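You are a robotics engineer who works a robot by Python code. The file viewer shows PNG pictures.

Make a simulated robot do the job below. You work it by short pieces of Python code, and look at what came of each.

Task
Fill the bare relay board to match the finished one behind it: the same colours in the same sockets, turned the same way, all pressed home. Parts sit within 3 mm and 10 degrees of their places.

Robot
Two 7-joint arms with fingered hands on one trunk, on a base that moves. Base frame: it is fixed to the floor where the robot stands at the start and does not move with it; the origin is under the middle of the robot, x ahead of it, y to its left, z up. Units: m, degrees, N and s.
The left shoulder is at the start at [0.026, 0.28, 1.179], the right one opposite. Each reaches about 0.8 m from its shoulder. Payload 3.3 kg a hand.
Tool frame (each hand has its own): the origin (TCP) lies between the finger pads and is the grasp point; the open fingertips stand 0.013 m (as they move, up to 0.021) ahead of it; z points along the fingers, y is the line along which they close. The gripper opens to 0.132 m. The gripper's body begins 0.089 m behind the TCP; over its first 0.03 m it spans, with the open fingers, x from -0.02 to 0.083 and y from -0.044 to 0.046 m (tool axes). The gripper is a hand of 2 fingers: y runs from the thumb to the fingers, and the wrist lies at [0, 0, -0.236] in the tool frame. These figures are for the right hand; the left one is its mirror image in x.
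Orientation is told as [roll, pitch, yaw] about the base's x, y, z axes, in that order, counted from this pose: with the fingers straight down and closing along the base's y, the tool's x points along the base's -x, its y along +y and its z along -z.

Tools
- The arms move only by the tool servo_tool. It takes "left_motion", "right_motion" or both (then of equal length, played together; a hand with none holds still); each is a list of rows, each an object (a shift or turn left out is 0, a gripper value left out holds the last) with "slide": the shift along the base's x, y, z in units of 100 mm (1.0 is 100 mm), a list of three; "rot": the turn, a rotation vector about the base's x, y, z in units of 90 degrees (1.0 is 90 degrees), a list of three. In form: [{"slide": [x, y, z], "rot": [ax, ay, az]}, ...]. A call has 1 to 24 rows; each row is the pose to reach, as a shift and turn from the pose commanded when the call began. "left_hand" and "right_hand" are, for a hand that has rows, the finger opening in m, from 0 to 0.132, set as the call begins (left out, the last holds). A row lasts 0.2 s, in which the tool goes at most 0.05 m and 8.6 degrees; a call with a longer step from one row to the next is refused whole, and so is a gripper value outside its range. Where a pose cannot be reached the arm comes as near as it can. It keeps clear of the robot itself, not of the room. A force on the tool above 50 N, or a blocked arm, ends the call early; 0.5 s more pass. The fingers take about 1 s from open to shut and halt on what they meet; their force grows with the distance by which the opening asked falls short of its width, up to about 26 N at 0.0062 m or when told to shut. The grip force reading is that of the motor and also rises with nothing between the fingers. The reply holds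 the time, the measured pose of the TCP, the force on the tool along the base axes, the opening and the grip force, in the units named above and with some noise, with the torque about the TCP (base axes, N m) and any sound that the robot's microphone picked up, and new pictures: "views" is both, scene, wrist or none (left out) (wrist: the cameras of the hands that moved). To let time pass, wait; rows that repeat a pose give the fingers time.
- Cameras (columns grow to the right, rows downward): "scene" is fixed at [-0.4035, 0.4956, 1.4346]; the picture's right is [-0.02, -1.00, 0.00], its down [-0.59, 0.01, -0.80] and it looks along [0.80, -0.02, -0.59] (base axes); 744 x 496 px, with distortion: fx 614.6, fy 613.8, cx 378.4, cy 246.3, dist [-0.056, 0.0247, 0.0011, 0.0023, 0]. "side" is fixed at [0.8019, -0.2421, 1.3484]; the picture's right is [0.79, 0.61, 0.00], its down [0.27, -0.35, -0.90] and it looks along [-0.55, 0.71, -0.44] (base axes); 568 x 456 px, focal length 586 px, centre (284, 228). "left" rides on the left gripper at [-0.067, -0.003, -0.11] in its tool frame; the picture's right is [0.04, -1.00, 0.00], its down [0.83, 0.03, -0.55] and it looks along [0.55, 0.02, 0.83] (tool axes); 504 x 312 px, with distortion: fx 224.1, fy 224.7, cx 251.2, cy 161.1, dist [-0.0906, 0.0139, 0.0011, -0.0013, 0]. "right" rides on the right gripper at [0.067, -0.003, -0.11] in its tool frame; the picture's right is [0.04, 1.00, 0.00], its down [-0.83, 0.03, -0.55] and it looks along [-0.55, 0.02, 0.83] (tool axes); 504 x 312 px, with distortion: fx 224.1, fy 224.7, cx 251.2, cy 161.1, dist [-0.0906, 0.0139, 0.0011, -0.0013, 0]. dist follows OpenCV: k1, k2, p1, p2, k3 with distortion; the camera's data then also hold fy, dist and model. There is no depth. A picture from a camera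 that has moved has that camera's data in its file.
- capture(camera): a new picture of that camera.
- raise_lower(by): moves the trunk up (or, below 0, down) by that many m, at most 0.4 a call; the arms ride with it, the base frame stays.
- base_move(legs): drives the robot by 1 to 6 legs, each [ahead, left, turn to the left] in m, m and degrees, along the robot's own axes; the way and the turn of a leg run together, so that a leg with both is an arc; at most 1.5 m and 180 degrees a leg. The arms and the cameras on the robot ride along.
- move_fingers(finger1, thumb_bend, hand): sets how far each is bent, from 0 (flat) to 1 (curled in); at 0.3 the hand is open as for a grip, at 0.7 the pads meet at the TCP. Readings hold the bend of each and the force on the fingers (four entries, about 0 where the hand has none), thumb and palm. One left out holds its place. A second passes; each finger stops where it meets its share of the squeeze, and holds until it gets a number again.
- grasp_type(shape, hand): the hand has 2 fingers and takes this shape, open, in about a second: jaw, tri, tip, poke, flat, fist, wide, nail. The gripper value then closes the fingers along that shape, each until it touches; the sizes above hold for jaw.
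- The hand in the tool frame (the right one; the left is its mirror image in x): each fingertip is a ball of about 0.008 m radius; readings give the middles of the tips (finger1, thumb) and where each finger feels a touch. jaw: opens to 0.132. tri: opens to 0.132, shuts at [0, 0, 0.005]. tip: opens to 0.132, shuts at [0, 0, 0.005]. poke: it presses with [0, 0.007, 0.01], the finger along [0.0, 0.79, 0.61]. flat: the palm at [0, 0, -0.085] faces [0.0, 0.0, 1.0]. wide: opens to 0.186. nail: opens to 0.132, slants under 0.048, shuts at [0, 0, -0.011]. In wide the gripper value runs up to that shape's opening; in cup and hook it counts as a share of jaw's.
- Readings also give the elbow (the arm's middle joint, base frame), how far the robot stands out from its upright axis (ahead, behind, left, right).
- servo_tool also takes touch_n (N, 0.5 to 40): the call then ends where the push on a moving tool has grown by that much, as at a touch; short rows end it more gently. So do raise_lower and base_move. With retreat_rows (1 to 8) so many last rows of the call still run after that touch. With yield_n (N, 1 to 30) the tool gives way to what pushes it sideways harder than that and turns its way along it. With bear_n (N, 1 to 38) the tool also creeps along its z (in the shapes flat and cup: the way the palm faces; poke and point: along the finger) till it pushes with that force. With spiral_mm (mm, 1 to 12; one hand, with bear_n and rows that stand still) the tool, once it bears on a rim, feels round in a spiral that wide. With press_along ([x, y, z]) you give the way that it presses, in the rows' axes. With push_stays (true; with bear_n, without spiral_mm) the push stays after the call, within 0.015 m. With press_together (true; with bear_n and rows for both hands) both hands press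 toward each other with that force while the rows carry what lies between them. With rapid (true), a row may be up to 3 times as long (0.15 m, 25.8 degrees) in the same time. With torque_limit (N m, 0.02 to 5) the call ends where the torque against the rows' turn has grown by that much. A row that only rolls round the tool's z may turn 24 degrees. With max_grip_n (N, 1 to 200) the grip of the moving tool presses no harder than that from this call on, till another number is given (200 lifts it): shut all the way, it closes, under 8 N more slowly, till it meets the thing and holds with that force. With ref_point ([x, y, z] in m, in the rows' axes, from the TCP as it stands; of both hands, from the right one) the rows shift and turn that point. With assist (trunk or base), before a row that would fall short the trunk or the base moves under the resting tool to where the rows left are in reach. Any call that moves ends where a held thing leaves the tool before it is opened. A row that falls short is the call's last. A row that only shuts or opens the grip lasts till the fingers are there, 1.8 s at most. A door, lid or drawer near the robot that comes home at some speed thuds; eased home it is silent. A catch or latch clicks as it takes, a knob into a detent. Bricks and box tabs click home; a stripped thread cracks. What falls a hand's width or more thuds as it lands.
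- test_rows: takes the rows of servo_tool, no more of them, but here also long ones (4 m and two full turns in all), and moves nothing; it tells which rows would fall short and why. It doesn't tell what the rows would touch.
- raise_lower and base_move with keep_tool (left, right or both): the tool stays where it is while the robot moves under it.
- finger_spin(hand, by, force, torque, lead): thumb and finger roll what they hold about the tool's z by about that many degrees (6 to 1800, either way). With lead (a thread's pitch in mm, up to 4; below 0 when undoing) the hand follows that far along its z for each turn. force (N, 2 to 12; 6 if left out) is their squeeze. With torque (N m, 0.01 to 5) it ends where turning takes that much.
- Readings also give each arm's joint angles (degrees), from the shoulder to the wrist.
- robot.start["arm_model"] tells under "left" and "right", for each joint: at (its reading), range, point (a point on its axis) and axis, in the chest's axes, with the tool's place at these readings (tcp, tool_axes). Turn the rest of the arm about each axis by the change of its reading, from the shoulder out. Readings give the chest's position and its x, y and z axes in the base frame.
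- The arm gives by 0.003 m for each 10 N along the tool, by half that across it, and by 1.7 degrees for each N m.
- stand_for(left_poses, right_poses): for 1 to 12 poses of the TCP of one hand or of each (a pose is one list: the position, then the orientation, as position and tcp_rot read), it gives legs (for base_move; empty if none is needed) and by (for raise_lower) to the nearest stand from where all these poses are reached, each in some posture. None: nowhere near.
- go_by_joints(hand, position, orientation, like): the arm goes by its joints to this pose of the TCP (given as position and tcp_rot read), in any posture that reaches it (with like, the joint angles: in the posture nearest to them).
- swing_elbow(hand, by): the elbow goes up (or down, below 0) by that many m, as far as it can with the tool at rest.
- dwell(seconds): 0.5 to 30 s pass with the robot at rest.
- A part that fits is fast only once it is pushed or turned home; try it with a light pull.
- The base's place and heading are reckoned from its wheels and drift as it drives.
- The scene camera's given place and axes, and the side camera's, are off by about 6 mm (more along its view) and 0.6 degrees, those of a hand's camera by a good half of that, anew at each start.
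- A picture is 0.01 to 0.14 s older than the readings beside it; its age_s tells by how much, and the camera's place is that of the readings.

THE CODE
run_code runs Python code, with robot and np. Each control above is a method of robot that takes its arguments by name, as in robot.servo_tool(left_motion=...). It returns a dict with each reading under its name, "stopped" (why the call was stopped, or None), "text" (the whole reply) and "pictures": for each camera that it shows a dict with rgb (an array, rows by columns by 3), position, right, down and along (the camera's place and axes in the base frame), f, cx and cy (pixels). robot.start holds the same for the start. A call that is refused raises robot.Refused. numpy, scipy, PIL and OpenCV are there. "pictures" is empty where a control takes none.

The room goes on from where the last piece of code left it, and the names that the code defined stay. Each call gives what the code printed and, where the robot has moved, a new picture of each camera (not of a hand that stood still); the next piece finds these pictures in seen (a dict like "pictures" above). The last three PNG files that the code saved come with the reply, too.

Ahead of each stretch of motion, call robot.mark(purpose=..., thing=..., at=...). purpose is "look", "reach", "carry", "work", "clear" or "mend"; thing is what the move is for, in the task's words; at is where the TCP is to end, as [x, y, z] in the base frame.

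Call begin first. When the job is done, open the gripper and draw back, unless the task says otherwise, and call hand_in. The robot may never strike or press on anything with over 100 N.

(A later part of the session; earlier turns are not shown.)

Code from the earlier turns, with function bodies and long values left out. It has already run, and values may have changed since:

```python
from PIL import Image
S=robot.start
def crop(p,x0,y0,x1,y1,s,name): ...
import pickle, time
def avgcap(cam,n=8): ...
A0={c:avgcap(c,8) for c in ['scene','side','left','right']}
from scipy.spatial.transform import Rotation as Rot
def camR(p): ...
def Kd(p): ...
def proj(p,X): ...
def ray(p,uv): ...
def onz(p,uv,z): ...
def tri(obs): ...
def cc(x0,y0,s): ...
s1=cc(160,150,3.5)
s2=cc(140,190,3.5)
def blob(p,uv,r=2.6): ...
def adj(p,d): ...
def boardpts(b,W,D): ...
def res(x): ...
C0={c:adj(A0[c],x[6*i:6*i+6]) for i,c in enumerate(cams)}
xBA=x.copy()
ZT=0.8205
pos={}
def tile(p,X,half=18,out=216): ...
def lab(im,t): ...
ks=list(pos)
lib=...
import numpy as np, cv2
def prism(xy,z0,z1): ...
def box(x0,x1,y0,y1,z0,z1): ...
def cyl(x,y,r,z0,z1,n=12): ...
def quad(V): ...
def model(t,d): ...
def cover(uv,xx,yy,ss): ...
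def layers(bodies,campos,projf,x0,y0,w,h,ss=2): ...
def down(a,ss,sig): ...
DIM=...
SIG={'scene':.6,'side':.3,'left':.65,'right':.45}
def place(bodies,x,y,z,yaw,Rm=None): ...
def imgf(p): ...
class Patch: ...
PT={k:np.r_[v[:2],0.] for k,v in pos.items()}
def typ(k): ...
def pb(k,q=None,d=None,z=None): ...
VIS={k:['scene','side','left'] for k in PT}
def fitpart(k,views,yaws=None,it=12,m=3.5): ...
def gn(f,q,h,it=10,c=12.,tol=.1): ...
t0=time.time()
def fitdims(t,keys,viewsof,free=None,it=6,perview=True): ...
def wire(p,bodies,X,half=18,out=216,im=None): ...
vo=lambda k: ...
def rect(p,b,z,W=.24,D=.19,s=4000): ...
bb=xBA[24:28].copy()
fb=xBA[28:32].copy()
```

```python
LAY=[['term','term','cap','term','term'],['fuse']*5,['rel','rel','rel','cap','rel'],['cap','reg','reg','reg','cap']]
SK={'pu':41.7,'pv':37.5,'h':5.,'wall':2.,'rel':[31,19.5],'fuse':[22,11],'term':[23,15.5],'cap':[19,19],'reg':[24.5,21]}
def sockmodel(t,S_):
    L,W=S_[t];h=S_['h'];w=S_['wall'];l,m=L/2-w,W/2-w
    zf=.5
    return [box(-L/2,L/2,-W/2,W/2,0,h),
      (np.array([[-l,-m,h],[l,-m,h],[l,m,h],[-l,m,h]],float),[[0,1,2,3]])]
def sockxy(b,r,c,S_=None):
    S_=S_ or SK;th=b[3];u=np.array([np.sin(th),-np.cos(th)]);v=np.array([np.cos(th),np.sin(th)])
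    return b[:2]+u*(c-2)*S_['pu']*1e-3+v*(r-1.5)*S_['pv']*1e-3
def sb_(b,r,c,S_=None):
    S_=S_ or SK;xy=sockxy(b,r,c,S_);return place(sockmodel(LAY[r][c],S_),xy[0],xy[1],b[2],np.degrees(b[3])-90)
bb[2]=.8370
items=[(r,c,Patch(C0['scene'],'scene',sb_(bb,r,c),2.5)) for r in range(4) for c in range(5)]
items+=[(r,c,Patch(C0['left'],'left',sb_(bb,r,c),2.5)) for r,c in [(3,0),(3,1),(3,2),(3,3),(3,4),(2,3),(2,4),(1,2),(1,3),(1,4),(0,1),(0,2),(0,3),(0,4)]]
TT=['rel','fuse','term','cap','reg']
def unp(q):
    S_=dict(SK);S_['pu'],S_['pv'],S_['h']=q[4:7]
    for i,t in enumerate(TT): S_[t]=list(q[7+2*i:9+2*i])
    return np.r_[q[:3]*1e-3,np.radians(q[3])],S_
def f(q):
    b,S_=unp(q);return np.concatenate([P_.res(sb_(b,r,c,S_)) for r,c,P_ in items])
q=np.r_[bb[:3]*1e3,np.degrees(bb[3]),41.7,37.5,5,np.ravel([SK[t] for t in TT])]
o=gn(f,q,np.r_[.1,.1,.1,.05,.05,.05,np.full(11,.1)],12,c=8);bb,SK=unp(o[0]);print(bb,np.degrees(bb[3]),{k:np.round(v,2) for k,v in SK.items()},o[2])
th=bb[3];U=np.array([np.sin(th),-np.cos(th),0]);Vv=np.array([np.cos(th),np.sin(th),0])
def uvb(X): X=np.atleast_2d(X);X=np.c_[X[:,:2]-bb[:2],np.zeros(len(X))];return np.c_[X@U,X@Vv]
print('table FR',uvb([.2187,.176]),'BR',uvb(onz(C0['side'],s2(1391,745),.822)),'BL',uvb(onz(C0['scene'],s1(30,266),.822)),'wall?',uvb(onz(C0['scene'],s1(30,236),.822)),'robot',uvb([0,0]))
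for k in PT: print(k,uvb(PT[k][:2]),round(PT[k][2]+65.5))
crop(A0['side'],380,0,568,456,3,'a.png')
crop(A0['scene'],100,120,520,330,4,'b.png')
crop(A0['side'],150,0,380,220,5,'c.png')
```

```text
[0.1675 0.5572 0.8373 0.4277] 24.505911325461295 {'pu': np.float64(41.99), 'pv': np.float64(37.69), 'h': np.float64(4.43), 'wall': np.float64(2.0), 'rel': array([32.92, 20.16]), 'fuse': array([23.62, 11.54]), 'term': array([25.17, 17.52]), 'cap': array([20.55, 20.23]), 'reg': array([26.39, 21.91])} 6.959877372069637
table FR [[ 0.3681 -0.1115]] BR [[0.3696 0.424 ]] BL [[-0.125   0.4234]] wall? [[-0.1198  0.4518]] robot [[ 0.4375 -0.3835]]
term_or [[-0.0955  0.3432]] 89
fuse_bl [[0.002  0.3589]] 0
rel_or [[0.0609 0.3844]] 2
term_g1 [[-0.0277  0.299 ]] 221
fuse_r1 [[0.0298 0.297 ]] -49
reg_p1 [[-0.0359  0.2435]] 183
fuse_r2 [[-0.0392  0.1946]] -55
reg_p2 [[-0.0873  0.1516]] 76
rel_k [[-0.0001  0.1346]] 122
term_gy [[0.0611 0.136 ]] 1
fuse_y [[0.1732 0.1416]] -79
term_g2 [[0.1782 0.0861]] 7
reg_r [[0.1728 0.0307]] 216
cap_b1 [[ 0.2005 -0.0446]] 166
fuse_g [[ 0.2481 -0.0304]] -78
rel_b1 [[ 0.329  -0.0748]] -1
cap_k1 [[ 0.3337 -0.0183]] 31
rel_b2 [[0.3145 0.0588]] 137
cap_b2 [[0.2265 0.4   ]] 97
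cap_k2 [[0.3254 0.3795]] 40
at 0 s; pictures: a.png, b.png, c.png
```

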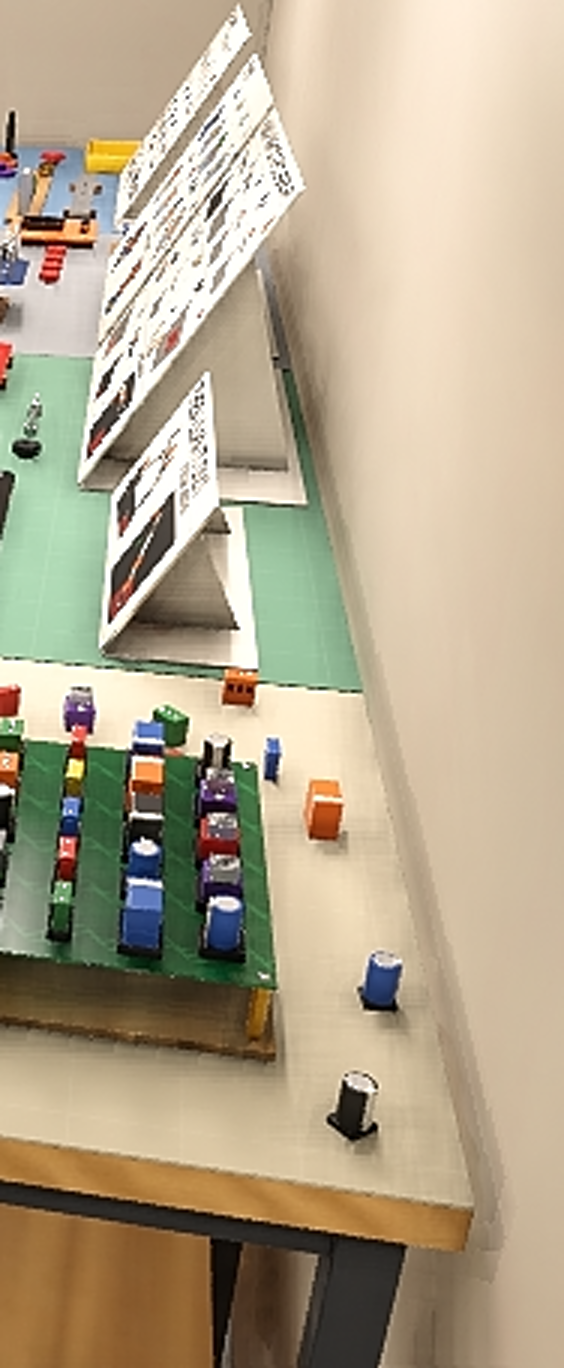

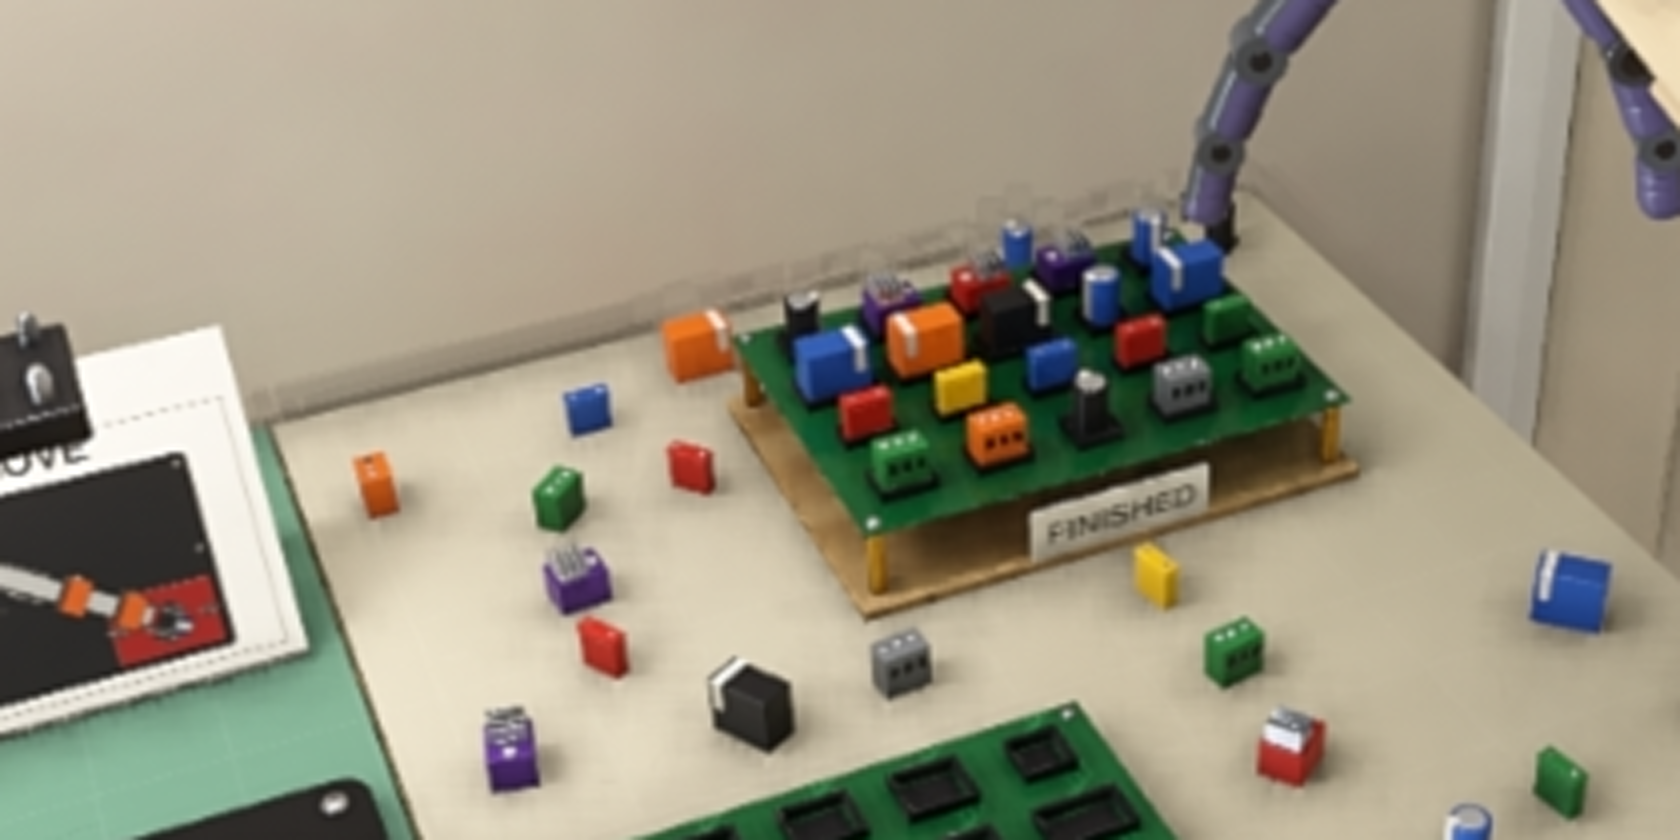

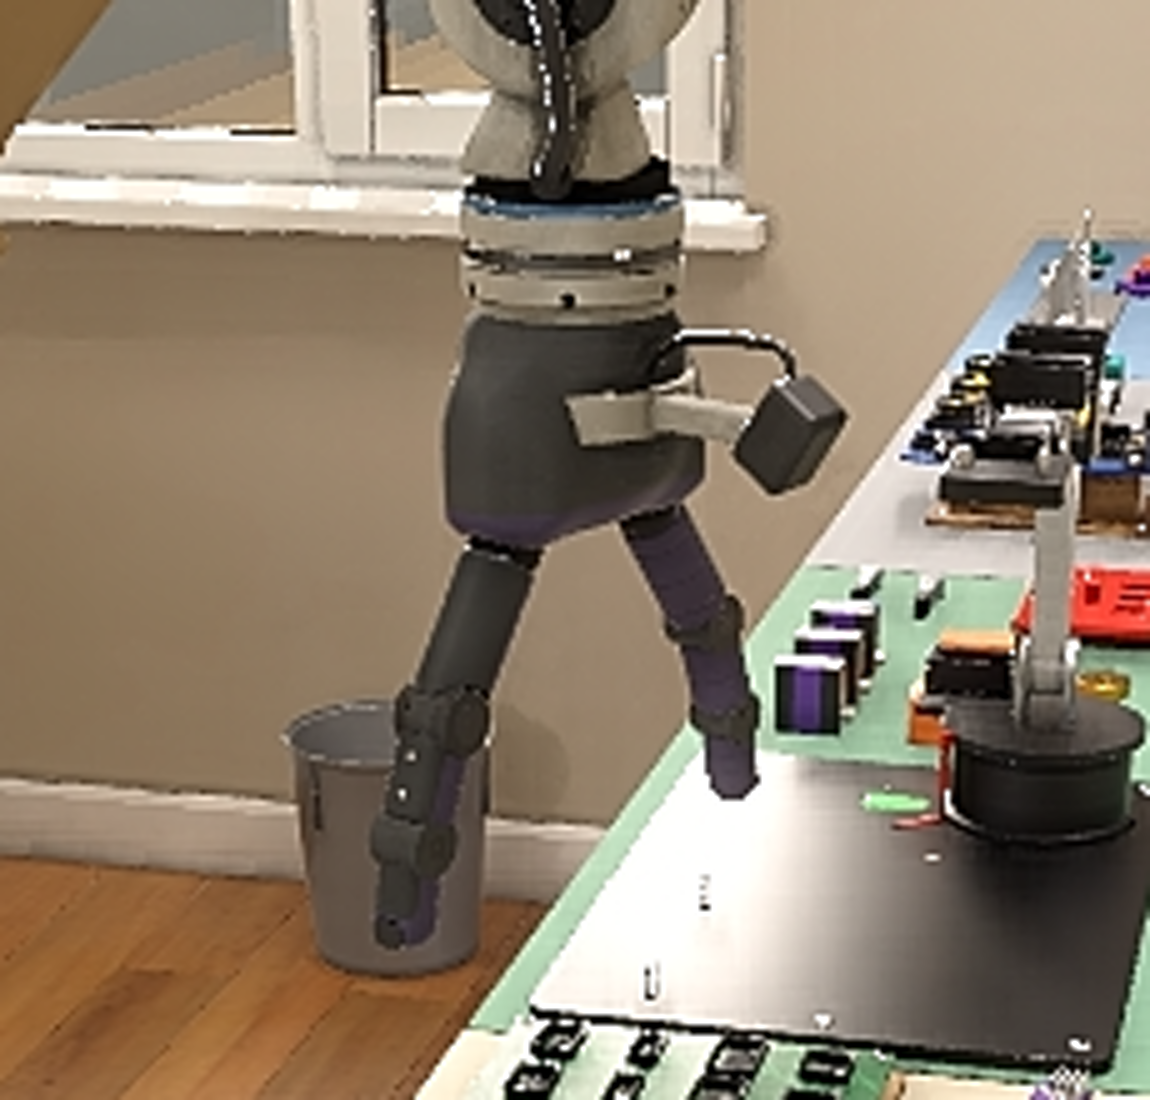

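```python
R0=np.array([[-1,0,0],[0,1,0],[0,0,-1.]]).T
def rpy2R(r): return Rot.from_euler('xyz',r,degrees=True).as_matrix()@R0
def R2rpy(R): return Rot.from_matrix(R@R0.T).as_euler('xyz',degrees=True)
def standinfo(r):
    return {k:v for k,v in r.items() if k not in('text','pictures')}
for k in PT:
    for dy in (0,180):
        yaw=(PT[k][2]+dy+180)%360-180
        r=robot.stand_for(left_poses=[[*PT[k][:2],.842,0,0,yaw]])
        print(k,round(yaw),r['text'].replace('\n',' | ') if r else None)
for yaw in(-65.5,114.5):
    r=robot.stand_for(left_poses=[[*sockxy(bb,r_,c),.855,0,0,yaw] for r_ in(0,3) for c in(0,4)]);print(r['text'])
```

```text
term_or 24 legs: [[-0.075, 0.3, 0.0], [0.0, 0.0, -30.0]] | by: 0.0
term_or -156 legs: [[-0.075, 0.3, 0.0], [0.0, 0.0, -30.0]] | by: 0.0
fuse_bl -65 legs: [[0.525, 0.0, 0.0]] | by: 0.0
fuse_bl 115 legs: [[0.525, 0.0, 0.0]] | by: 0.0
rel_or -63 legs: [[0.525, 0.0, 0.0]] | by: 0.0
rel_or 117 legs: [[0.525, 0.0, 0.0]] | by: 0.0
term_g1 155 legs: [[-0.075, 0.3, 0.0], [0.0, 0.0, -15.0]] | by: 0.0
term_g1 -25 legs: [[-0.075, 0.3, 0.0], [0.0, 0.0, -15.0]] | by: 0.0
fuse_r1 -114 legs: [[0.0, 0.075, 0.0], [0.0, 0.0, -30.0]] | by: -0.1
fuse_r1 66 legs: [[0.0, 0.075, 0.0], [0.0, 0.0, -30.0]] | by: -0.1
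reg_p1 117 legs: [[0.0, 0.075, 0.0], [0.0, 0.0, -15.0]] | by: -0.1
reg_p1 -63 legs: [[0.0, 0.075, 0.0], [0.0, 0.0, -15.0]] | by: -0.1
fuse_r2 -121 legs: [[0.0, 0.075, 0.0]] | by: 0.0
fuse_r2 59 legs: [[0.0, 0.075, 0.0]] | by: 0.0
reg_p2 10 legs: [[0.0, 0.075, 0.0]] | by: 0.0
reg_p2 -170 legs: [[0.0, 0.075, 0.0]] | by: 0.0
rel_k 56 legs: [] | by: 0.0
rel_k -124 legs: [] | by: 0.0
term_gy -64 legs: [] | by: 0.0
term_gy 116 legs: [] | by: 0.0
fuse_y -144 legs: [] | by: 0.0
fuse_y 36 legs: [] | by: 0.0
term_g2 -58 legs: [] | by: 0.0
term_g2 122 legs: [] | by: 0.0
reg_r 151 legs: [] | by: 0.0
reg_r -29 legs: [] | by: 0.0
cap_b1 100 legs: [] | by: 0.1
cap_b1 -80 legs: [] | by: 0.1
fuse_g -143 legs: [] | by: 0.0
fuse_g 37 legs: [] | by: 0.0
rel_b1 -66 legs: [] | by: 0.1
rel_b1 114 legs: [] | by: 0.0
cap_k1 -35 legs: [] | by: -0.1
cap_k1 145 legs: [] | by: 0.0
rel_b2 71 legs: [] | by: 0.0
rel_b2 -109 legs: [] | by: 0.0
cap_b2 32 legs: [[0.375, -0.075, 0.0]] | by: 0.0
cap_b2 -148 legs: [[0.375, -0.075, 0.0]] | by: 0.0
cap_k2 -25 legs: [[0.3, -0.15, 0.0]] | by: 0.0
cap_k2 155 legs: [[0.3, -0.15, 0.0]] | by: 0.0
legs: []
by: 0.0
legs: []
by: 0.0
at 0 s; pictures: scene, side
```

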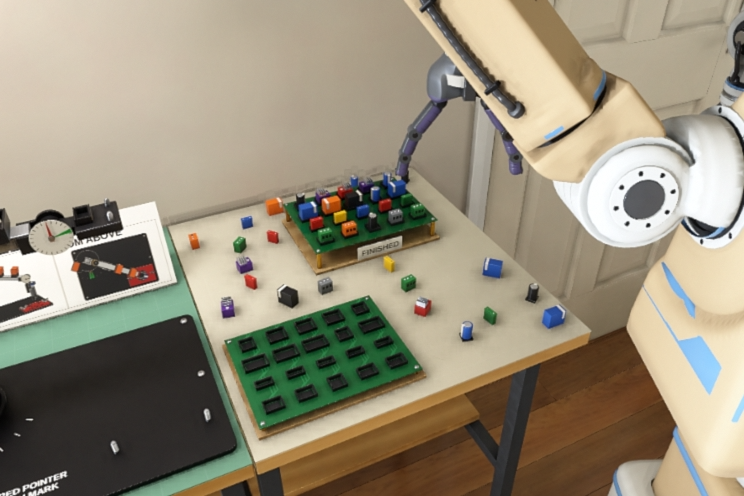

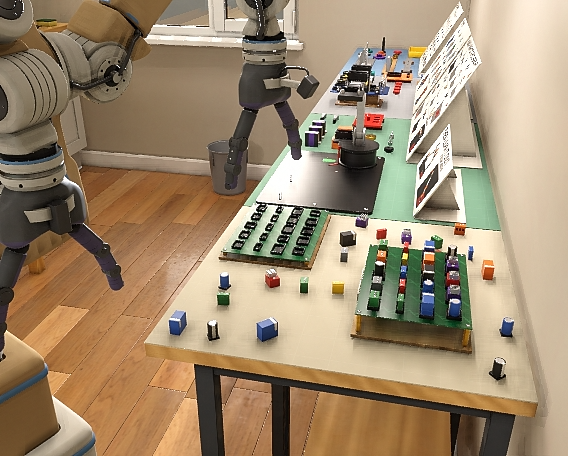

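```python
AM=S['arm_model']['left'];AX=np.array(AM['axis']);AX/=np.linalg.norm(AX,axis=1,keepdims=True);PTS=np.array(AM['point']);Q0=np.array(AM['at']);RNG=np.array(AM['range'])
def rod(a,t):
    K=np.array([[0,-a[2],a[1]],[a[2],0,-a[0]],[-a[1],a[0],0]]);return np.eye(3)+np.sin(t)*K+(1-np.cos(t))*K@K
TA=np.array(AM['tool_axes']).T
def fk(q,full=False):
    R=np.eye(3);t=np.zeros(3);ps=[];ax=[]
    for i in range(7):
        ps.append(R@PTS[i]+t);ax.append(R@AX[i])
        Ri=rod(AX[i],np.radians(q[i]-Q0[i]));t=t+R@(PTS[i]-Ri@PTS[i]);R=R@Ri
    p=R@np.array(AM['tcp'])+t
    return (p,R@TA,np.array(ps),np.array(ax)) if full else (p,R@TA)
CP=np.array(S['chest position']);CA=np.array(S['chest axes']).T
p,R=fk(Q0);print(CP+CA@p,S['left_position'],R2rpy(CA@R))
def ik(p,R,q,it=60,mg=3):
    q=np.array(q,float)
    for _ in range(it):
        pp,RR,ps,ax=fk(q,True);e=np.r_[p-pp,.2*Rot.from_matrix(R@RR.T).as_rotvec()]
        if np.linalg.norm(e)<3e-4: break
        J=np.r_[np.cross(ax,pp-ps).T,.2*ax.T];act=np.ones(7,bool)
        for _2 in range(3):
            Ja=J*act;d=np.degrees(Ja.T@np.linalg.solve(Ja@Ja.T+2e-4*np.eye(6),e));d*=min(1,20/max(np.abs(d).max(),1e-9))
            bad=((q<=RNG[:,0]+mg+1e-6)&(d<0))|((q>=RNG[:,1]-mg-1e-6)&(d>0))
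            if not bad.any(): break
            act&=~bad
        q=np.clip(q+d,RNG[:,0]+mg,RNG[:,1]-mg)
    return q,np.linalg.norm(e)
# probe with the robot's own test: straight out from the shoulder in several directions
cur_p=np.array(S['left_position']);cur_R=rpy2R(S['left_tcp_rot'])
def row(p,R,p0,R0_): return {'slide':list((np.array(p)-p0)*10),'rot':list(Rot.from_matrix(R@R0_.T).as_rotvec()/(np.pi/2))}
r=robot.test_rows(left_motion=[row([.026+d*np.cos(1.),.28+d*np.sin(1.),.842],rpy2R([0,0,0]),cur_p,cur_R) for d in np.arange(.3,.6,.02)]);print(r)
rs=np.random.default_rng(0)
for zs in(0,-.1):
  for az in(0,30,60,90):
    out=[]
    for tilt in(0,15,30):
        q=Q0.copy();dm=0
        for d in np.arange(.3,.8,.01):
            a=np.radians(az);dirv=np.array([np.cos(a),np.sin(a),0])
            Rw=Rot.from_rotvec(np.cross([0,0,-1],dirv)*np.radians(tilt)).as_matrix()@rpy2R([0,0,az])
            pw=np.array([.026,.28,.842-zs])+d*dirv
            q,e=ik(CA.T@(pw-CP),CA.T@Rw,q)
            if e<1e-3: dm=d;qq=q
        out.append((round(dm,2),qq.round()))
    print(zs,az,out)
```

```text
[0.2837 0.3746 1.0529] [0.2869, 0.3766, 1.0506] [ 0.0635 -0.109   0.0276]
{'stopped': None, 'text': 'left hand would fall short: row 13, 14, 15 (row 13: joint 1 at its end (1 is at the shoulder); short by 0.008 m and 0.0 degrees; no clear posture reaches the last pose from here; it does with the base 0.071 m ahead and 0.071 to the left; it does with the tool turned by [30.0, 0.0, 0.0] degrees about the base axes; with assist the robot looks for a place from which the rows are in reach)\nleft fingertips at the last pose, as now bent (base frame): [[0.339, 0.84, 0.838], [0.338, 0.691, 0.838]]', 'left hand would fall short': 'row 13, 14, 15 (row 13: joint 1 at its end (1 is at the shoulder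); short by 0.008 m and 0.0 degrees; no clear posture reaches the last pose from here; it does with the base 0.071 m ahead and 0.071 to the left; it does with the tool turned by [30.0, 0.0, 0.0] degrees about the base axes; with assist the robot looks for a place from which the rows are in reach)', 'left fingertips at the last pose, as now bent (base frame)': [[0.339, 0.84, 0.838], [0.338, 0.691, 0.838]], 'pictures': {}}
Traceback (most recent call last):
  File "code11", line 44, in <module>
    out.append((round(dm,2),qq.round()))
                            ^^
NameError: name 'qq' is not defined
at 0 s; pictures: scene, side
```

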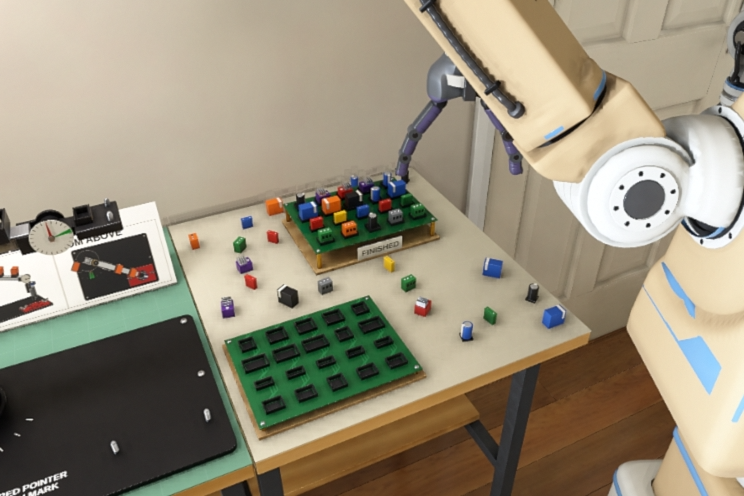

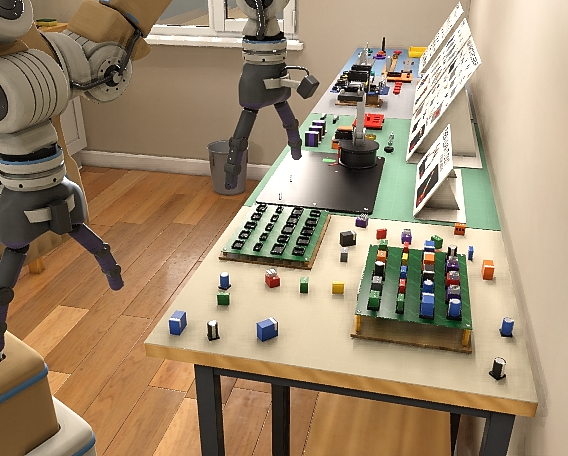

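```python
def ikm(p,R,seeds=(),n=12):
    best=None
    for q in list(seeds)+[rs.uniform(RNG[:,0],RNG[:,1]) for _ in range(n)]:
        q,e=ik(p,R,q,40)
        if best is None or e<best[1]: best=(q,e)
        if e<1e-3: break
    return best
t0=time.time()
for zs in(0,-.1):
  for az in(0,30,60,90):
    out=[]
    for tilt in(0,15,30):
        q=Q0.copy();dm=0;qq=q
        for d in np.arange(.44,.8,.01):
            a=np.radians(az);dirv=np.array([np.cos(a),np.sin(a),0])
            Rw=Rot.from_rotvec(np.cross([0,0,-1],dirv)*np.radians(tilt)).as_matrix()@rpy2R([0,0,az])
            pw=np.array([.026,.28,.842-zs])+d*dirv
            q,e=ikm(CA.T@(pw-CP),CA.T@Rw,[q],6)
            if e<1e-3: dm=d;qq=q
            elif dm: break
        out.append((float(round(dm,2)),qq.round().astype(int).tolist()))
    print(zs,az,out)
print(time.time()-t0)
```

```text
0 0 [(0.55, [76, 2, -1, 11, -20, -85, 108]), (0.61, [69, 0, 0, 25, 0, -77, 90]), (0.66, [71, 5, -16, 17, -23, -52, 118])]
0 30 [(0.55, [74, 26, 10, 12, 23, -86, 70]), (0.61, [74, 32, 1, 9, -21, -67, 111]), (0.66, [69, 33, -7, 15, -25, -50, 121])]
0 60 [(0.55, [62, 60, 23, 9, -23, -84, 111]), (0.61, [50, 52, 35, 27, 0, -78, 90]), (0.66, [78, 59, -140, 12, -27, 34, -123])]
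0 90 [(0.55, [-11, 92, -72, 26, -12, 66, -100]), (0.61, [42, 90, -120, 23, -16, 51, -105]), (0.66, [61, 91, -144, 29, -5, 31, -96])]
-0.1 0 [(0.56, [86, -2, -2, 12, 18, -96, 74]), (0.44, [-63, 144, 64, 102, -69, 4, -115]), (0.68, [83, 1, -3, 12, -6, -63, 97])]
-0.1 30 [(0.56, [84, 32, 7, 13, -20, -97, 107]), (0.62, [83, 26, 7, 14, 23, -81, 70]), (0.68, [81, 31, 0, 12, -11, -63, 102])]
-0.1 60 [(0.56, [-63, 123, -22, 28, 2, 75, -88]), (0.62, [79, 56, 14, 13, 24, -80, 68]), (0.68, [67, 58, 20, 20, -3, -67, 94])]
-0.1 90 [(0.56, [-16, 98, -69, 15, -22, 82, -109]), (0.62, [-10, 98, -68, 17, -24, 64, -111]), (0.68, [-5, 94, -73, 15, -14, 48, -104])]
7.032549619674683
at 0 s; pictures: none, as the robot has not moved
```

```python
BY=np.degrees(bb[3])-90
TGT={'term_g1':(0,0,0),'term_or':(0,1,0),'cap_k1':(0,2,90),'term_gy':(0,3,0),'term_g2':(0,4,0),
'fuse_r1':(1,0,0),'fuse_y':(1,1,0),'fuse_bl':(1,2,0),'fuse_r2':(1,3,0),'fuse_g':(1,4,0),
'rel_b1':(2,0,0),'rel_or':(2,1,180),'rel_k':(2,2,0),'cap_b1':(2,3,180),'rel_b2':(2,4,180),
'cap_k2':(3,0,0),'reg_p1':(3,1,180),'reg_r':(3,2,0),'reg_p2':(3,3,0),'cap_b2':(3,4,-90)}
def wrap(a,m=360): return (a+m/2)%m-m/2
def turn(k): return wrap(BY+TGT[k][2]-PT[k][2],180 if typ(k)=='fuse' else 360)
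def chain(wps,dz=0,y0=0):
    rows=[];yp=y0;pp=cur_p;idx=[]
    for i,(p,y) in enumerate(wps):
        n=int(abs(y-yp)//100)+1;p=np.array(p)-[0,0,dz]
        for j in range(1,n+1):
            rows.append(row(pp+(p-pp)*j/n,rpy2R([0,0,yp+(y-yp)*j/n]),cur_p,cur_R));idx.append(i)
        yp=y;pp=p
    r=robot.test_rows(left_motion=rows);return idx,r['text'].split('\n')[0]
for dz in(0,.1):
  for k in ['term_g2','reg_r','reg_p2','term_gy','fuse_y','fuse_g','fuse_r2','rel_k','rel_b1','rel_b2','cap_b1','cap_k1']:
    s=sockxy(bb,*TGT[k][:2]);py=114.5-turn(k)
    wps=[([*PT['term_g2'][:2],.86],122),([*sockxy(bb,1,3),.9],114.5),([*PT[k][:2],.9],py),([*PT[k][:2],.84],py),([*PT[k][:2],.9],py),([*s,.9],114.5),([*s,.855],114.5)]
    print(dz,k,round(py),*chain(wps,dz))
```

```text
0 term_g2 122 [0, 0, 1, 2, 3, 4, 5, 6] left hand would fall short: row 7 (row 7: joint 4 at its end (1 is at the shoulder); short by 0.029 m and 1.0 degrees; another posture of the arm reaches the last pose; with assist the robot looks for a place from which the rows are in reach)
0 reg_r -29 [0, 0, 1, 2, 2, 3, 4, 5, 5, 6] every row is in reach
0 reg_p2 190 [0, 0, 1, 2, 3, 4, 5, 6] left hand would fall short: row 4, 5, 6, 7 (row 4: joint 2, 7 at its end (1 is at the shoulder); short by 0.106 m and 142.0 degrees; another posture of the arm reaches the last pose; with assist the robot looks for a place from which the rows are in reach)
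0 term_gy 116 [0, 0, 1, 2, 3, 4, 5, 6] every row is in reach
0 fuse_y 36 [0, 0, 1, 2, 3, 4, 5, 6] every row is in reach
0 fuse_g 37 [0, 0, 1, 2, 3, 4, 5, 6] left hand would fall short: row 4, 5, 6, 7 (row 4: joint 4 at its end (1 is at the shoulder); short by 0.119 m and 45.0 degrees; another posture of the arm reaches the last pose; with assist the robot looks for a place from which the rows are in reach)
0 fuse_r2 59 [0, 0, 1, 2, 3, 4, 5, 6] every row is in reach
0 rel_k 236 [0, 0, 1, 2, 2, 3, 4, 5, 5, 6] left hand would fall short: row 5, 6, 7, 8 (row 5: joint 2, 7 at its end (1 is at the shoulder); short by 0.023 m and 90.0 degrees; another posture of the arm reaches the last pose; with assist the robot looks for a place from which the rows are in reach)
0 rel_b1 114 [0, 0, 1, 2, 3, 4, 5, 6] left hand would fall short: row 4, 5, 6, 7 (row 4: joint 4 at its end (1 is at the shoulder); short by 0.226 m and 0.0 degrees; another posture of the arm reaches the last pose; with assist the robot looks for a place from which the rows are in reach)
0 rel_b2 71 [0, 0, 1, 2, 3, 4, 5, 6] every row is in reach
0 cap_b1 100 [0, 0, 1, 2, 3, 4, 5, 6] left hand would fall short: row 4, 5, 6, 7 (row 4: joint 2, 4 at its end (1 is at the shoulder); short by 0.08 m and 8.0 degrees; another posture of the arm reaches the last pose; with assist the robot looks for a place from which the rows are in reach)
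0 cap_k1 55 [0, 0, 1, 2, 3, 4, 5, 6] left hand would fall short: row 5, 7, 8 (row 5: joint 1, 2 at its end (1 is at the shoulder); short by 0.019 m and 0.0 degrees; another posture of the arm reaches the last pose; with assist the robot looks for a place from which the rows are in reach)
0.1 term_g2 122 [0, 0, 1, 2, 3, 4, 5, 6] every row is in reach
0.1 reg_r -29 [0, 0, 1, 2, 2, 3, 4, 5, 5, 6] every row is in reach
0.1 reg_p2 190 [0, 0, 1, 2, 3, 4, 5, 6] left hand would fall short: row 4, 5, 6, 7 (row 4: joint 1, 2, 7 at its end (1 is at the shoulder); short by 0.094 m and 127.0 degrees; another posture of the arm reaches the last pose; with assist the robot looks for a place from which the rows are in reach)
0.1 term_gy 116 [0, 0, 1, 2, 3, 4, 5, 6] every row is in reach
0.1 fuse_y 36 [0, 0, 1, 2, 3, 4, 5, 6] left hand would fall short: row 5 (row 5: joint 1, 2 at its end (1 is at the shoulder); short by 0.016 m and 0.0 degrees; another posture of the arm reaches the last pose; with assist the robot looks for a place from which the rows are in reach)
0.1 fuse_g 37 [0, 0, 1, 2, 3, 4, 5, 6] left hand would fall short: row 5, 6 (row 5: joint 1, 2 at its end (1 is at the shoulder); short by 0.035 m and 0.0 degrees; another posture of the arm reaches the last pose; with assist the robot looks for a place from which the rows are in reach)
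0.1 fuse_r2 59 [0, 0, 1, 2, 3, 4, 5, 6] left hand would fall short: row 5, 6 (row 5: joint 1 at its end (1 is at the shoulder); short by 0.06 m and 0.0 degrees; another posture of the arm reaches the last pose; with assist the robot looks for a place from which the rows are in reach)
0.1 rel_k 236 [0, 0, 1, 2, 2, 3, 4, 5, 5, 6] left hand would fall short: row 5, 6, 7, 8 (row 5: joint 1, 2, 7 at its end (1 is at the shoulder); short by 0.019 m and 77.0 degrees; another posture of the arm reaches the last pose; with assist the robot looks for a place from which the rows are in reach)
0.1 rel_b1 114 [0, 0, 1, 2, 3, 4, 5, 6] left hand would fall short: row 4, 5, 6, 7 (row 4: joint 1, 2, 4 at its end (1 is at the shoulder); short by 0.066 m and 0.0 degrees; another posture of the arm reaches the last pose; with assist the robot looks for a place from which the rows are in reach)
0.1 rel_b2 71 [0, 0, 1, 2, 3, 4, 5, 6] left hand would fall short: row 4, 5, 6 (row 4: joint 1, 2 at its end (1 is at the shoulder); short by 0.013 m and 2.0 degrees; another posture of the arm reaches the last pose; with assist the robot looks for a place from which the rows are in reach)
0.1 cap_b1 100 [0, 0, 1, 2, 3, 4, 5, 6] left hand would fall short: row 5 (row 5: joint 1, 2 at its end (1 is at the shoulder); short by 0.015 m and 0.0 degrees; another posture of the arm reaches the last pose; with assist the robot looks for a place from which the rows are in reach)
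0.1 cap_k1 55 [0, 0, 1, 2, 3, 4, 5, 6] left hand would fall short: row 4, 5, 6 (row 4: joint 1, 2 at its end (1 is at the shoulder); short by 0.043 m and 8.0 degrees; another posture of the arm reaches the last pose; with assist the robot looks for a place from which the rows are in reach)
at 0 s; pictures: scene, side
```

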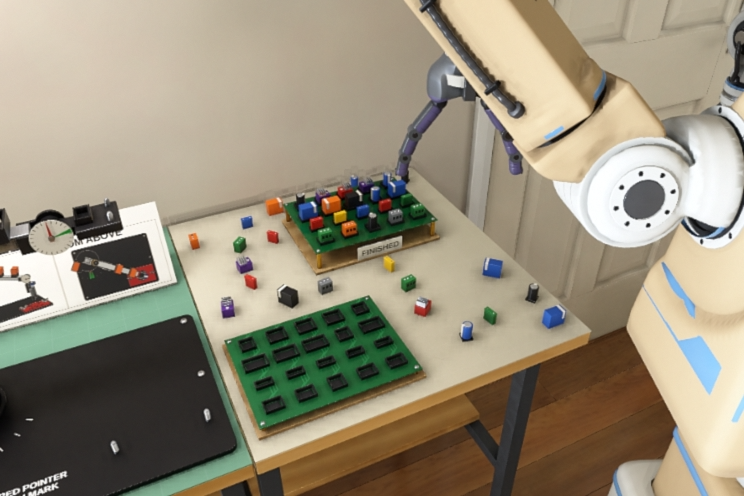

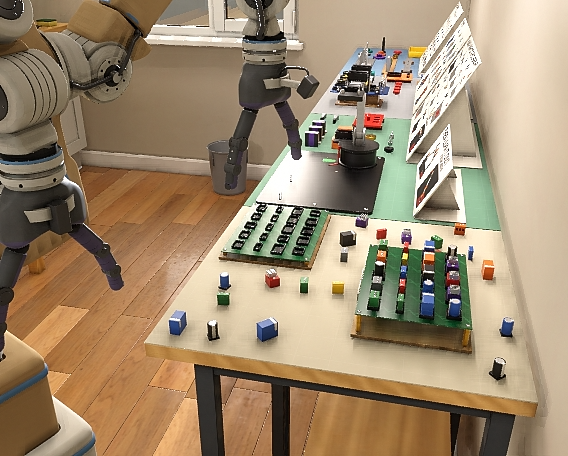

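```python
RNG_true=RNG.copy()
def sols(pw,Rw,dz,n=60,base=(0,0,0)):
    Rb=Rot.from_euler('z',base[2],degrees=True).as_matrix()
    p=CA.T@(Rb.T@(np.array(pw)-[base[0],base[1],dz])-CP);R=CA.T@Rb.T@Rw;out=[]
    RNG[6]=[-900,900]
    for _ in range(n):
        q0=rs.uniform(RNG_true[:,0],RNG_true[:,1]);q,e=ik(p,R,q0,40,mg=0)
        if e<1e-3:
            q[6]=wrap(q[6]);m=np.minimum(q-RNG_true[:,0],RNG_true[:,1]-q)[:6].min()
            el=CP+CA@fk(q,True)[2][3]+[0,0,dz];out.append((m,q,el))
    RNG[6]=RNG_true[6];return out
for dz in(0.1,.2):
  for nm,xy in [('s04',sockxy(bb,0,4)),('s30',sockxy(bb,3,0)),('cap_b1',PT['cap_b1'][:2]),('rel_b1',PT['rel_b1'][:2]),('fuse_y',PT['fuse_y'][:2])]:
    so=sols([*xy,.86],rpy2R([0,0,114.5]),dz,120);so.sort(key=lambda a:-a[0]);seen_=set()
    for m,q,el in so:
        key=(q[5]>0,q[1]>90)
        if key in seen_: continue
        seen_.add(key);print(dz,nm,round(m),q.round(),el.round(2))
```

```text
0.1 s04 14 [ 87.  10. 122. 130.  69. -23. -22.] [0.31 0.35 1.24]
0.1 s04 13 [  90.   96. -125.  131.  -60.  -23.  -37.] [0.02 0.57 1.26]
0.1 s30 46 [-18. 101. -33.  84. -38.  15. -66.] [0.06 0.57 1.31]
0.1 s30 22 [ 97.  42. 125.  81.  53.   9. -11.] [0.23 0.49 1.28]
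0.1 s30 12 [ 81.  36. 112.  75.  72.  -4.   2.] [0.24 0.48 1.23]
0.1 cap_b1 10 [ 70.  67. -99. 134. -74. -26.  -2.] [0.15 0.54 1.22]
0.1 cap_b1 0 [-66. 147.   3. 134. -17. -24.   1.] [0.26 0.44 1.35]
0.1 rel_b1 14 [  85.   31. -117.  130.  -70.  -23.   31.] [0.29 0.41 1.24]
0.1 fuse_y 23 [  91.   58. -119.   87.  -61.    1.  -36.] [0.2  0.51 1.26]
0.1 fuse_y 21 [  88.   59. -113.   86.  -63.   -0.  -38.] [0.2  0.52 1.26]
0.2 s04 33 [-18.  75. -27. 111. -49. -29. -54.] [0.02 0.56 1.29]
0.2 s04 0 [166. 104. 147. 111. -47. -29. -53.] [0.03 0.56 1.29]
0.2 s30 47 [ 41.  79. -94.  64. -37.  13. -74.] [0.08 0.56 1.31]
0.2 s30 29 [ 20.  24.  59.  58.  55. -85.  88.] [0.12 0.42 1.14]
0.2 cap_b1 30 [ 51.  61. -99. 114. -53. -34. -23.] [0.15 0.52 1.27]
0.2 rel_b1 20 [  62.   33. -108.  109.  -64.  -35.    7.] [0.25 0.42 1.24]
0.2 fuse_y 34 [  71.   50. -113.   69.  -49.    1.  -43.] [0.22 0.49 1.3 ]
0.2 fuse_y 32 [  68.   50. -107.   68.  -52.   -1.  -46.] [0.21 0.49 1.29]
at 0 s; pictures: none, as the robot has not moved
```

```python
crop(A0['right'],130,0,400,312,4.5,'a.png')
crop(A0['scene'],420,0,744,496,3,'b.png')
```

```text
at 0 s; pictures: a.png, b.png
```

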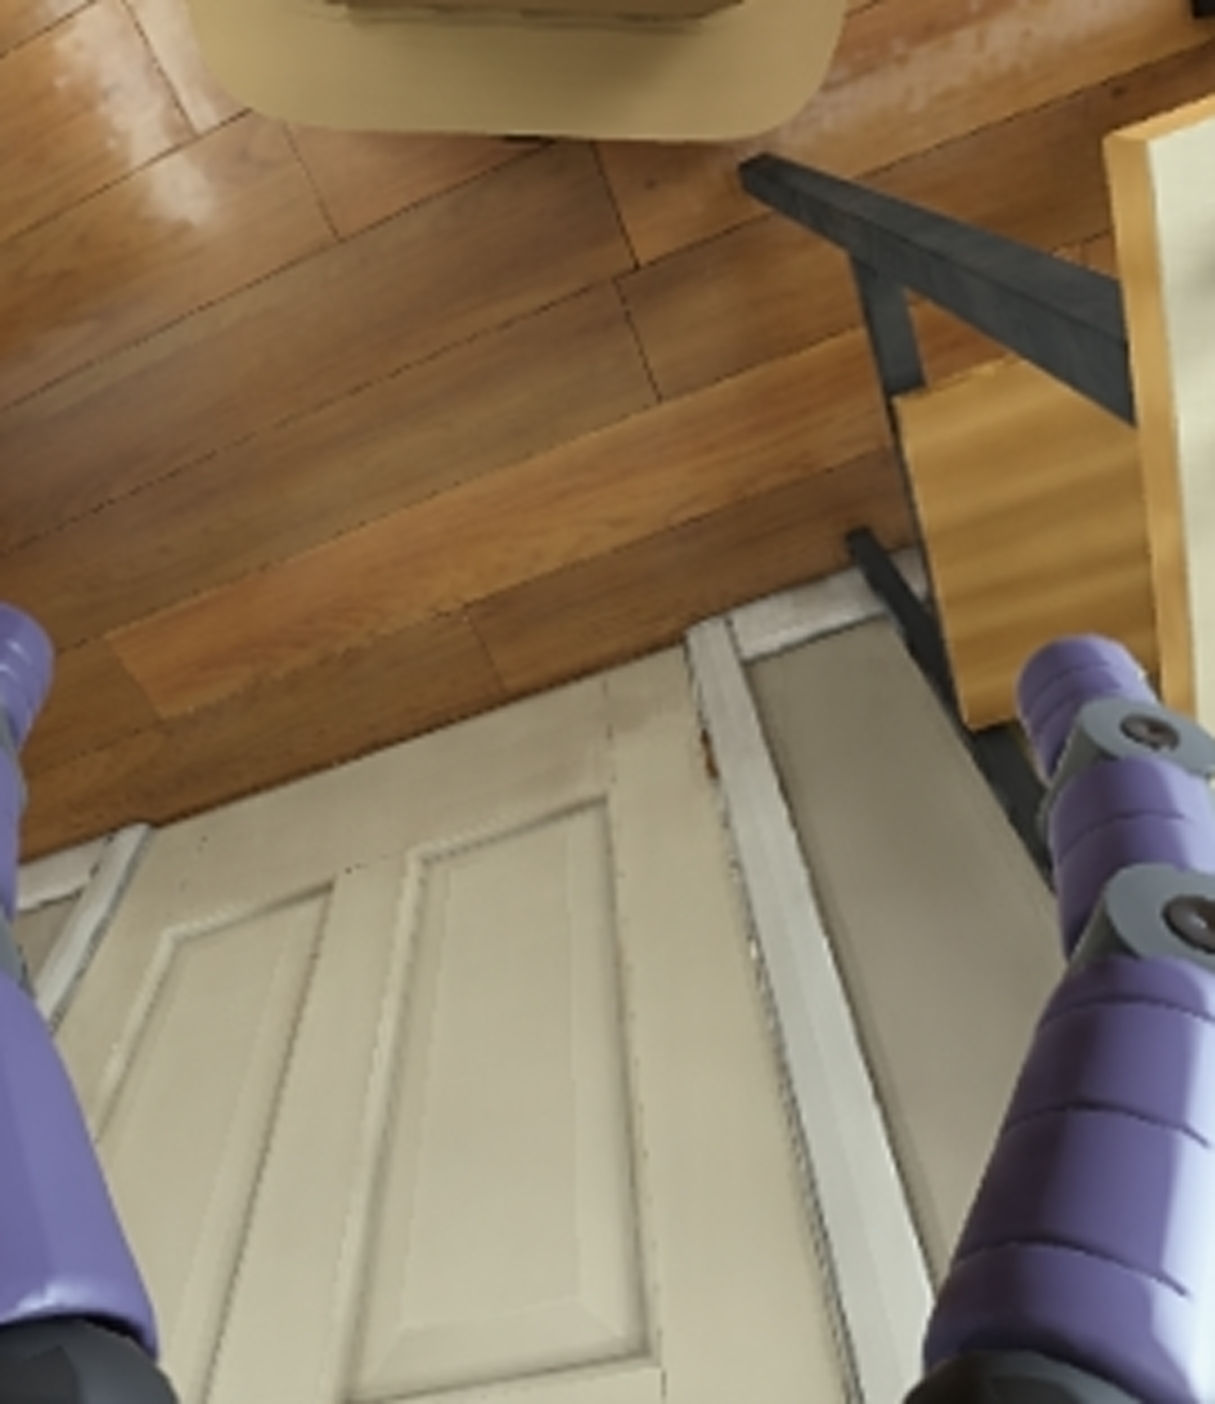

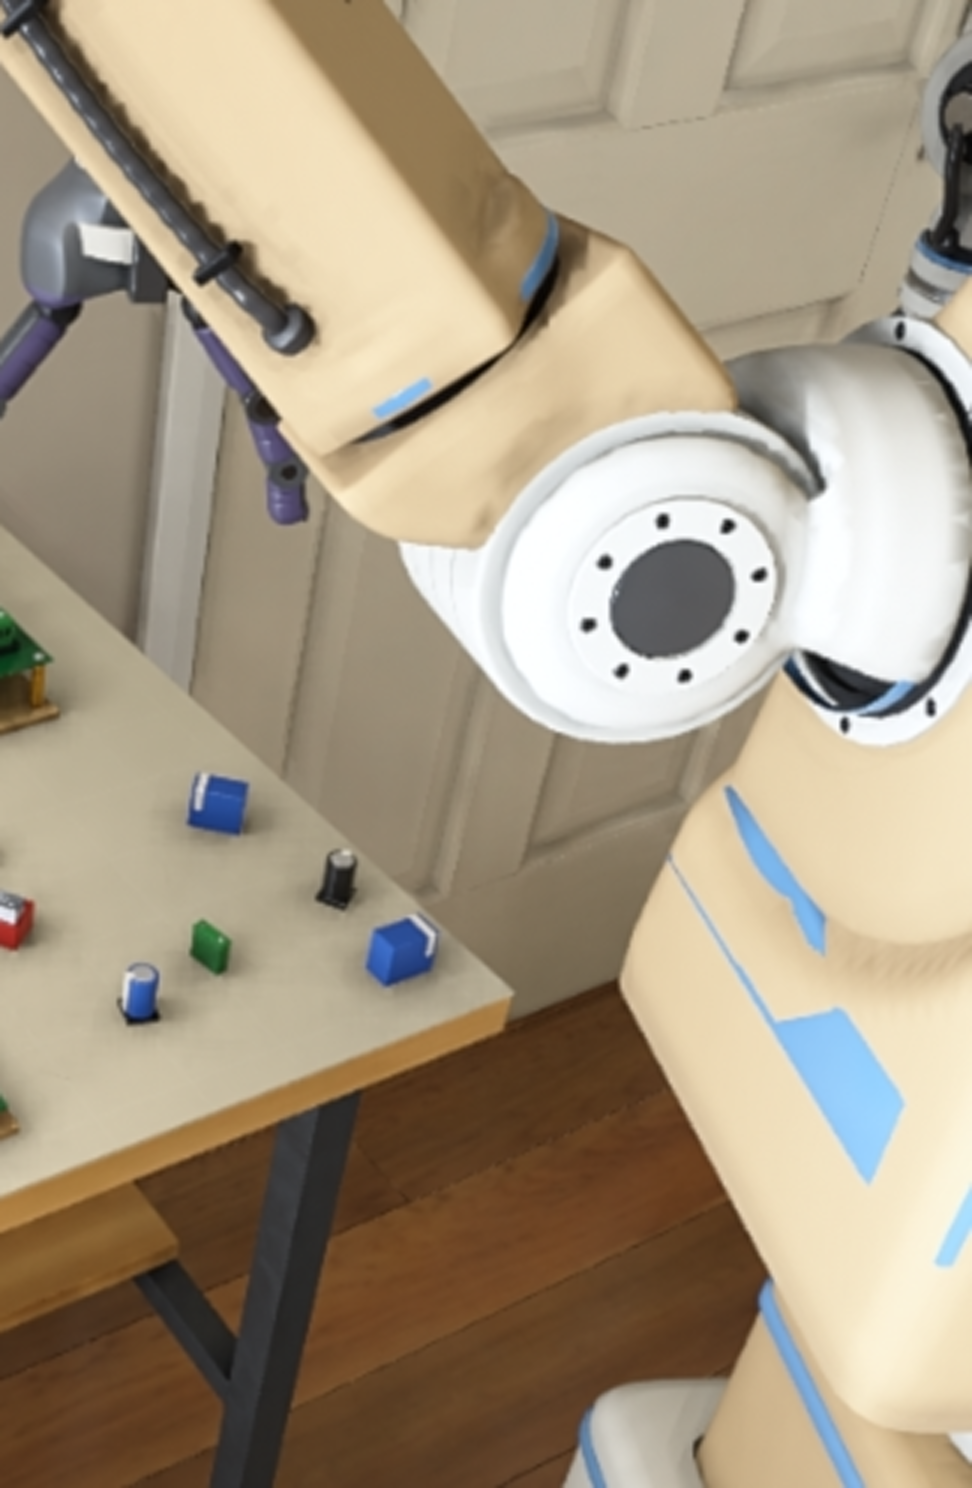

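```python
r1=cc(130,0,4.5);s4=cc(420,0,3)
print('skirting',uvb(onz(C0['right'],[r1(730,610),r1(850,568),r1(400,742),r1(650,655)],0)))
print('door',uvb(onz(C0['scene'],[s4(512,1018),s4(615,980)],0)))
print('legs',uvb(onz(C0['right'],[r1(742,168),r1(765,153),r1(848,538)],0)))
for z in(.2,.3): print('base corner',z,onz(C0['right'],[r1(750,140),r1(815,90),r1(843,20),r1(500,135),r1(260,110)],z))
for dz in(0.15,.18):
  for nm,xy,yw in [('s04',sockxy(bb,0,4),114.5),('s30',sockxy(bb,3,0),114.5),('s00',sockxy(bb,0,0),114.5)]+[(k,PT[k][:2],114.5-turn(k)) for k in ['term_g2','reg_r','term_gy','fuse_y','fuse_g','rel_k','rel_b1','rel_b2','cap_b1','cap_k1','reg_p2']]:
    so=[a for a in sols([*xy,.86 if nm[0]=='s' else .838],rpy2R([0,0,yw]),dz,60) if a[1][4]<0];so.sort(key=lambda a:-a[0])
    if so: m,q,el=so[0];print(dz,nm,round(yw),round(m),q.round(),el.round(2))
    else: print(dz,nm,'none')
```

```text
skirting [[0.508  0.4251]
 [0.3578 0.4253]
 [0.9673 0.4466]
 [0.6191 0.4475]]
door [[1.0803 0.4458]
 [1.2268 0.441 ]]
legs [[ 0.3534 -0.0355]
 [ 0.3284 -0.0403]
 [ 0.351   0.3866]]
base corner 0.2 [[ 0.2492  0.189   0.2   ]
 [ 0.2106  0.2353  0.2   ]
 [ 0.1615  0.2495  0.2   ]
 [ 0.2549 -0.0085  0.2   ]
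 [ 0.2415 -0.1968  0.2   ]]
base corner 0.3 [[ 0.2456  0.1708  0.3   ]
 [ 0.2113  0.2119  0.3   ]
 [ 0.1677  0.2245  0.3   ]
 [ 0.2506 -0.0047  0.3   ]
 [ 0.2387 -0.172   0.3   ]]
0.15 s04 114 23 [-37.  78.  -1. 121. -58. -28. -46.] [0.01 0.57 1.26]
0.15 s30 114 39 [ 50.  87. -94.  74. -45.  10. -75.] [0.06 0.57 1.3 ]
0.15 s00 114 45 [ 23. 101. -92.  99. -20.   2. -66.] [0.02 0.57 1.35]
0.15 term_g2 122 25 [ 65.  60. -97.  91. -59. -13. -30.] [0.18 0.52 1.25]
0.15 reg_r -29 31 [  74.   64. -116.  106.  -50.  -18. -172.] [0.17 0.53 1.27]
0.15 term_gy 116 28 [  76.   64. -119.   71.  -47.    7.  -54.] [0.16 0.53 1.28]
0.15 fuse_y 36 23 [  67.   54.  -96.   72.  -61.   -6. -127.] [0.2  0.5  1.24]
0.15 fuse_g 37 20 [  61.   53. -101.  115.  -64.  -31.  -87.] [0.19 0.5  1.22]
0.15 rel_k 236 25 [  75.   68. -122.   63.  -44.   14.   59.] [0.15 0.54 1.28]
0.15 rel_b1 114 24 [  74.   30. -120.  116.  -60.  -30.   16.] [0.27 0.4  1.24]
0.15 rel_b2 71 29 [  79.   36. -118.   92.  -55.  -12.  -54.] [0.27 0.43 1.26]
0.15 cap_b1 100 24 [  65.   62. -111.  120.  -54.  -32.  -30.] [0.16 0.53 1.25]
0.15 cap_k1 55 25 [  79.   31. -122.  107.  -55.  -21.  -53.] [0.28 0.41 1.26]
0.15 reg_p2 190 32 [  25.   41.   50.   34.  -25.  -79. -116.] [0.12 0.49 1.15]
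0.18 s04 114 29 [-27.  74. -13. 115. -55. -30. -52.] [0.01 0.56 1.27]
0.18 s30 114 42 [ 35.  82. -82.  68. -42.  10. -76.] [0.07 0.57 1.3 ]
0.18 s00 114 50 [  4.  95. -78.  94. -14.   2. -65.] [0.03 0.57 1.36]
0.18 term_g2 122 34 [  68.   56. -109.   86.  -50.  -10.  -30.] [0.19 0.51 1.28]
0.18 reg_r -29 36 [  65.   62. -111.  100.  -48.  -19. -176.] [0.17 0.53 1.28]
0.18 term_gy 116 31 [ 56.  62. -91.  60. -53.   1. -65.] [0.16 0.52 1.26]
0.18 fuse_y 36 29 [  65.   50. -100.   66.  -55.   -4. -128.] [0.21 0.49 1.26]
0.18 fuse_g 37 20 [ 48.  52. -88. 108. -64. -35. -96.] [0.17 0.49 1.22]
0.18 rel_k 236 38 [  59.   64. -104.   53.  -46.   12.   52.] [0.15 0.53 1.27]
0.18 rel_b1 114 18 [ -14.    3.  -12.  113.   -4.  -97. -139.] [-0.03  0.29  1.07]
0.18 rel_b2 71 26 [  76.   33. -121.   87.  -49.  -11.  -56.] [0.27 0.42 1.28]
0.18 cap_b1 100 31 [ 50.  61. -98. 113. -53. -34. -38.] [0.15 0.52 1.25]
0.18 cap_k1 55 28 [  72.   31. -119.  101.  -54.  -23.  -59.] [0.27 0.41 1.26]
0.18 reg_p2 190 20 [  32.   41.   48.   22.   -1.  -71. -139.] [0.15 0.49 1.19]
at 0 s; pictures: none, as the robot has not moved
```

```python
k='term_g2';py=114.5-turn(k)
so=[a for a in sols([*PT[k][:2],.93],rpy2R([0,0,py]),.18,150) if a[1][4]<0];so.sort(key=lambda a:-a[0])
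for m,q,el in so[:4]: print(round(m),q.round(),el.round(2))
qg=so[0][1]
for s in np.linspace(0,1,11):
    p,R,ps,ax=fk(Q0+(qg-Q0)*s,True);print(round(s,1),(CP+CA@p+[0,0,.18]).round(3),R2rpy(CA@R).round(),(CP+CA@ps[3]+[0,0,.18]).round(2))
```

```text
25 [  91.   62. -122.  102.  -59.   -7.  -20.] [0.18 0.53 1.34]
22 [  87.   64. -115.  102.  -62.   -8.  -21.] [0.18 0.53 1.33]
21 [  94.   62. -126.  103.  -56.   -6.  -19.] [0.19 0.53 1.35]
21 [  94.   62. -126.  103.  -56.   -6.  -19.] [0.19 0.53 1.35]
0.0 [0.284 0.375 1.233] [ 0. -0.  0.] [0.09 0.47 1.57]
0.1 [0.29  0.421 1.223] [-6. -3. 22.] [0.06 0.5  1.55]
0.2 [0.289 0.455 1.199] [-12.  -2.  43.] [0.03 0.53 1.51]
0.3 [0.287 0.474 1.163] [-16.   4.  60.] [0.01 0.55 1.47]
0.4 [0.286 0.475 1.118] [-16.  12.  75.] [0.01 0.56 1.43]
0.5 [0.288 0.461 1.071] [-13.  18.  87.] [0.02 0.57 1.39]
0.6 [0.291 0.438 1.027] [-6. 22. 98.] [0.05 0.57 1.36]
0.7 [0.295 0.415 0.989] [ -0.  21. 107.] [0.08 0.57 1.34]
0.8 [0.299 0.4   0.959] [  4.  16. 113.] [0.11 0.56 1.33]
0.9 [0.306 0.404 0.938] [  4.   9. 118.] [0.15 0.55 1.33]
1.0 [0.32  0.431 0.93 ] [ -0.   0. 122.] [0.18 0.53 1.34]
at 0 s; pictures: none, as the robot has not moved
```

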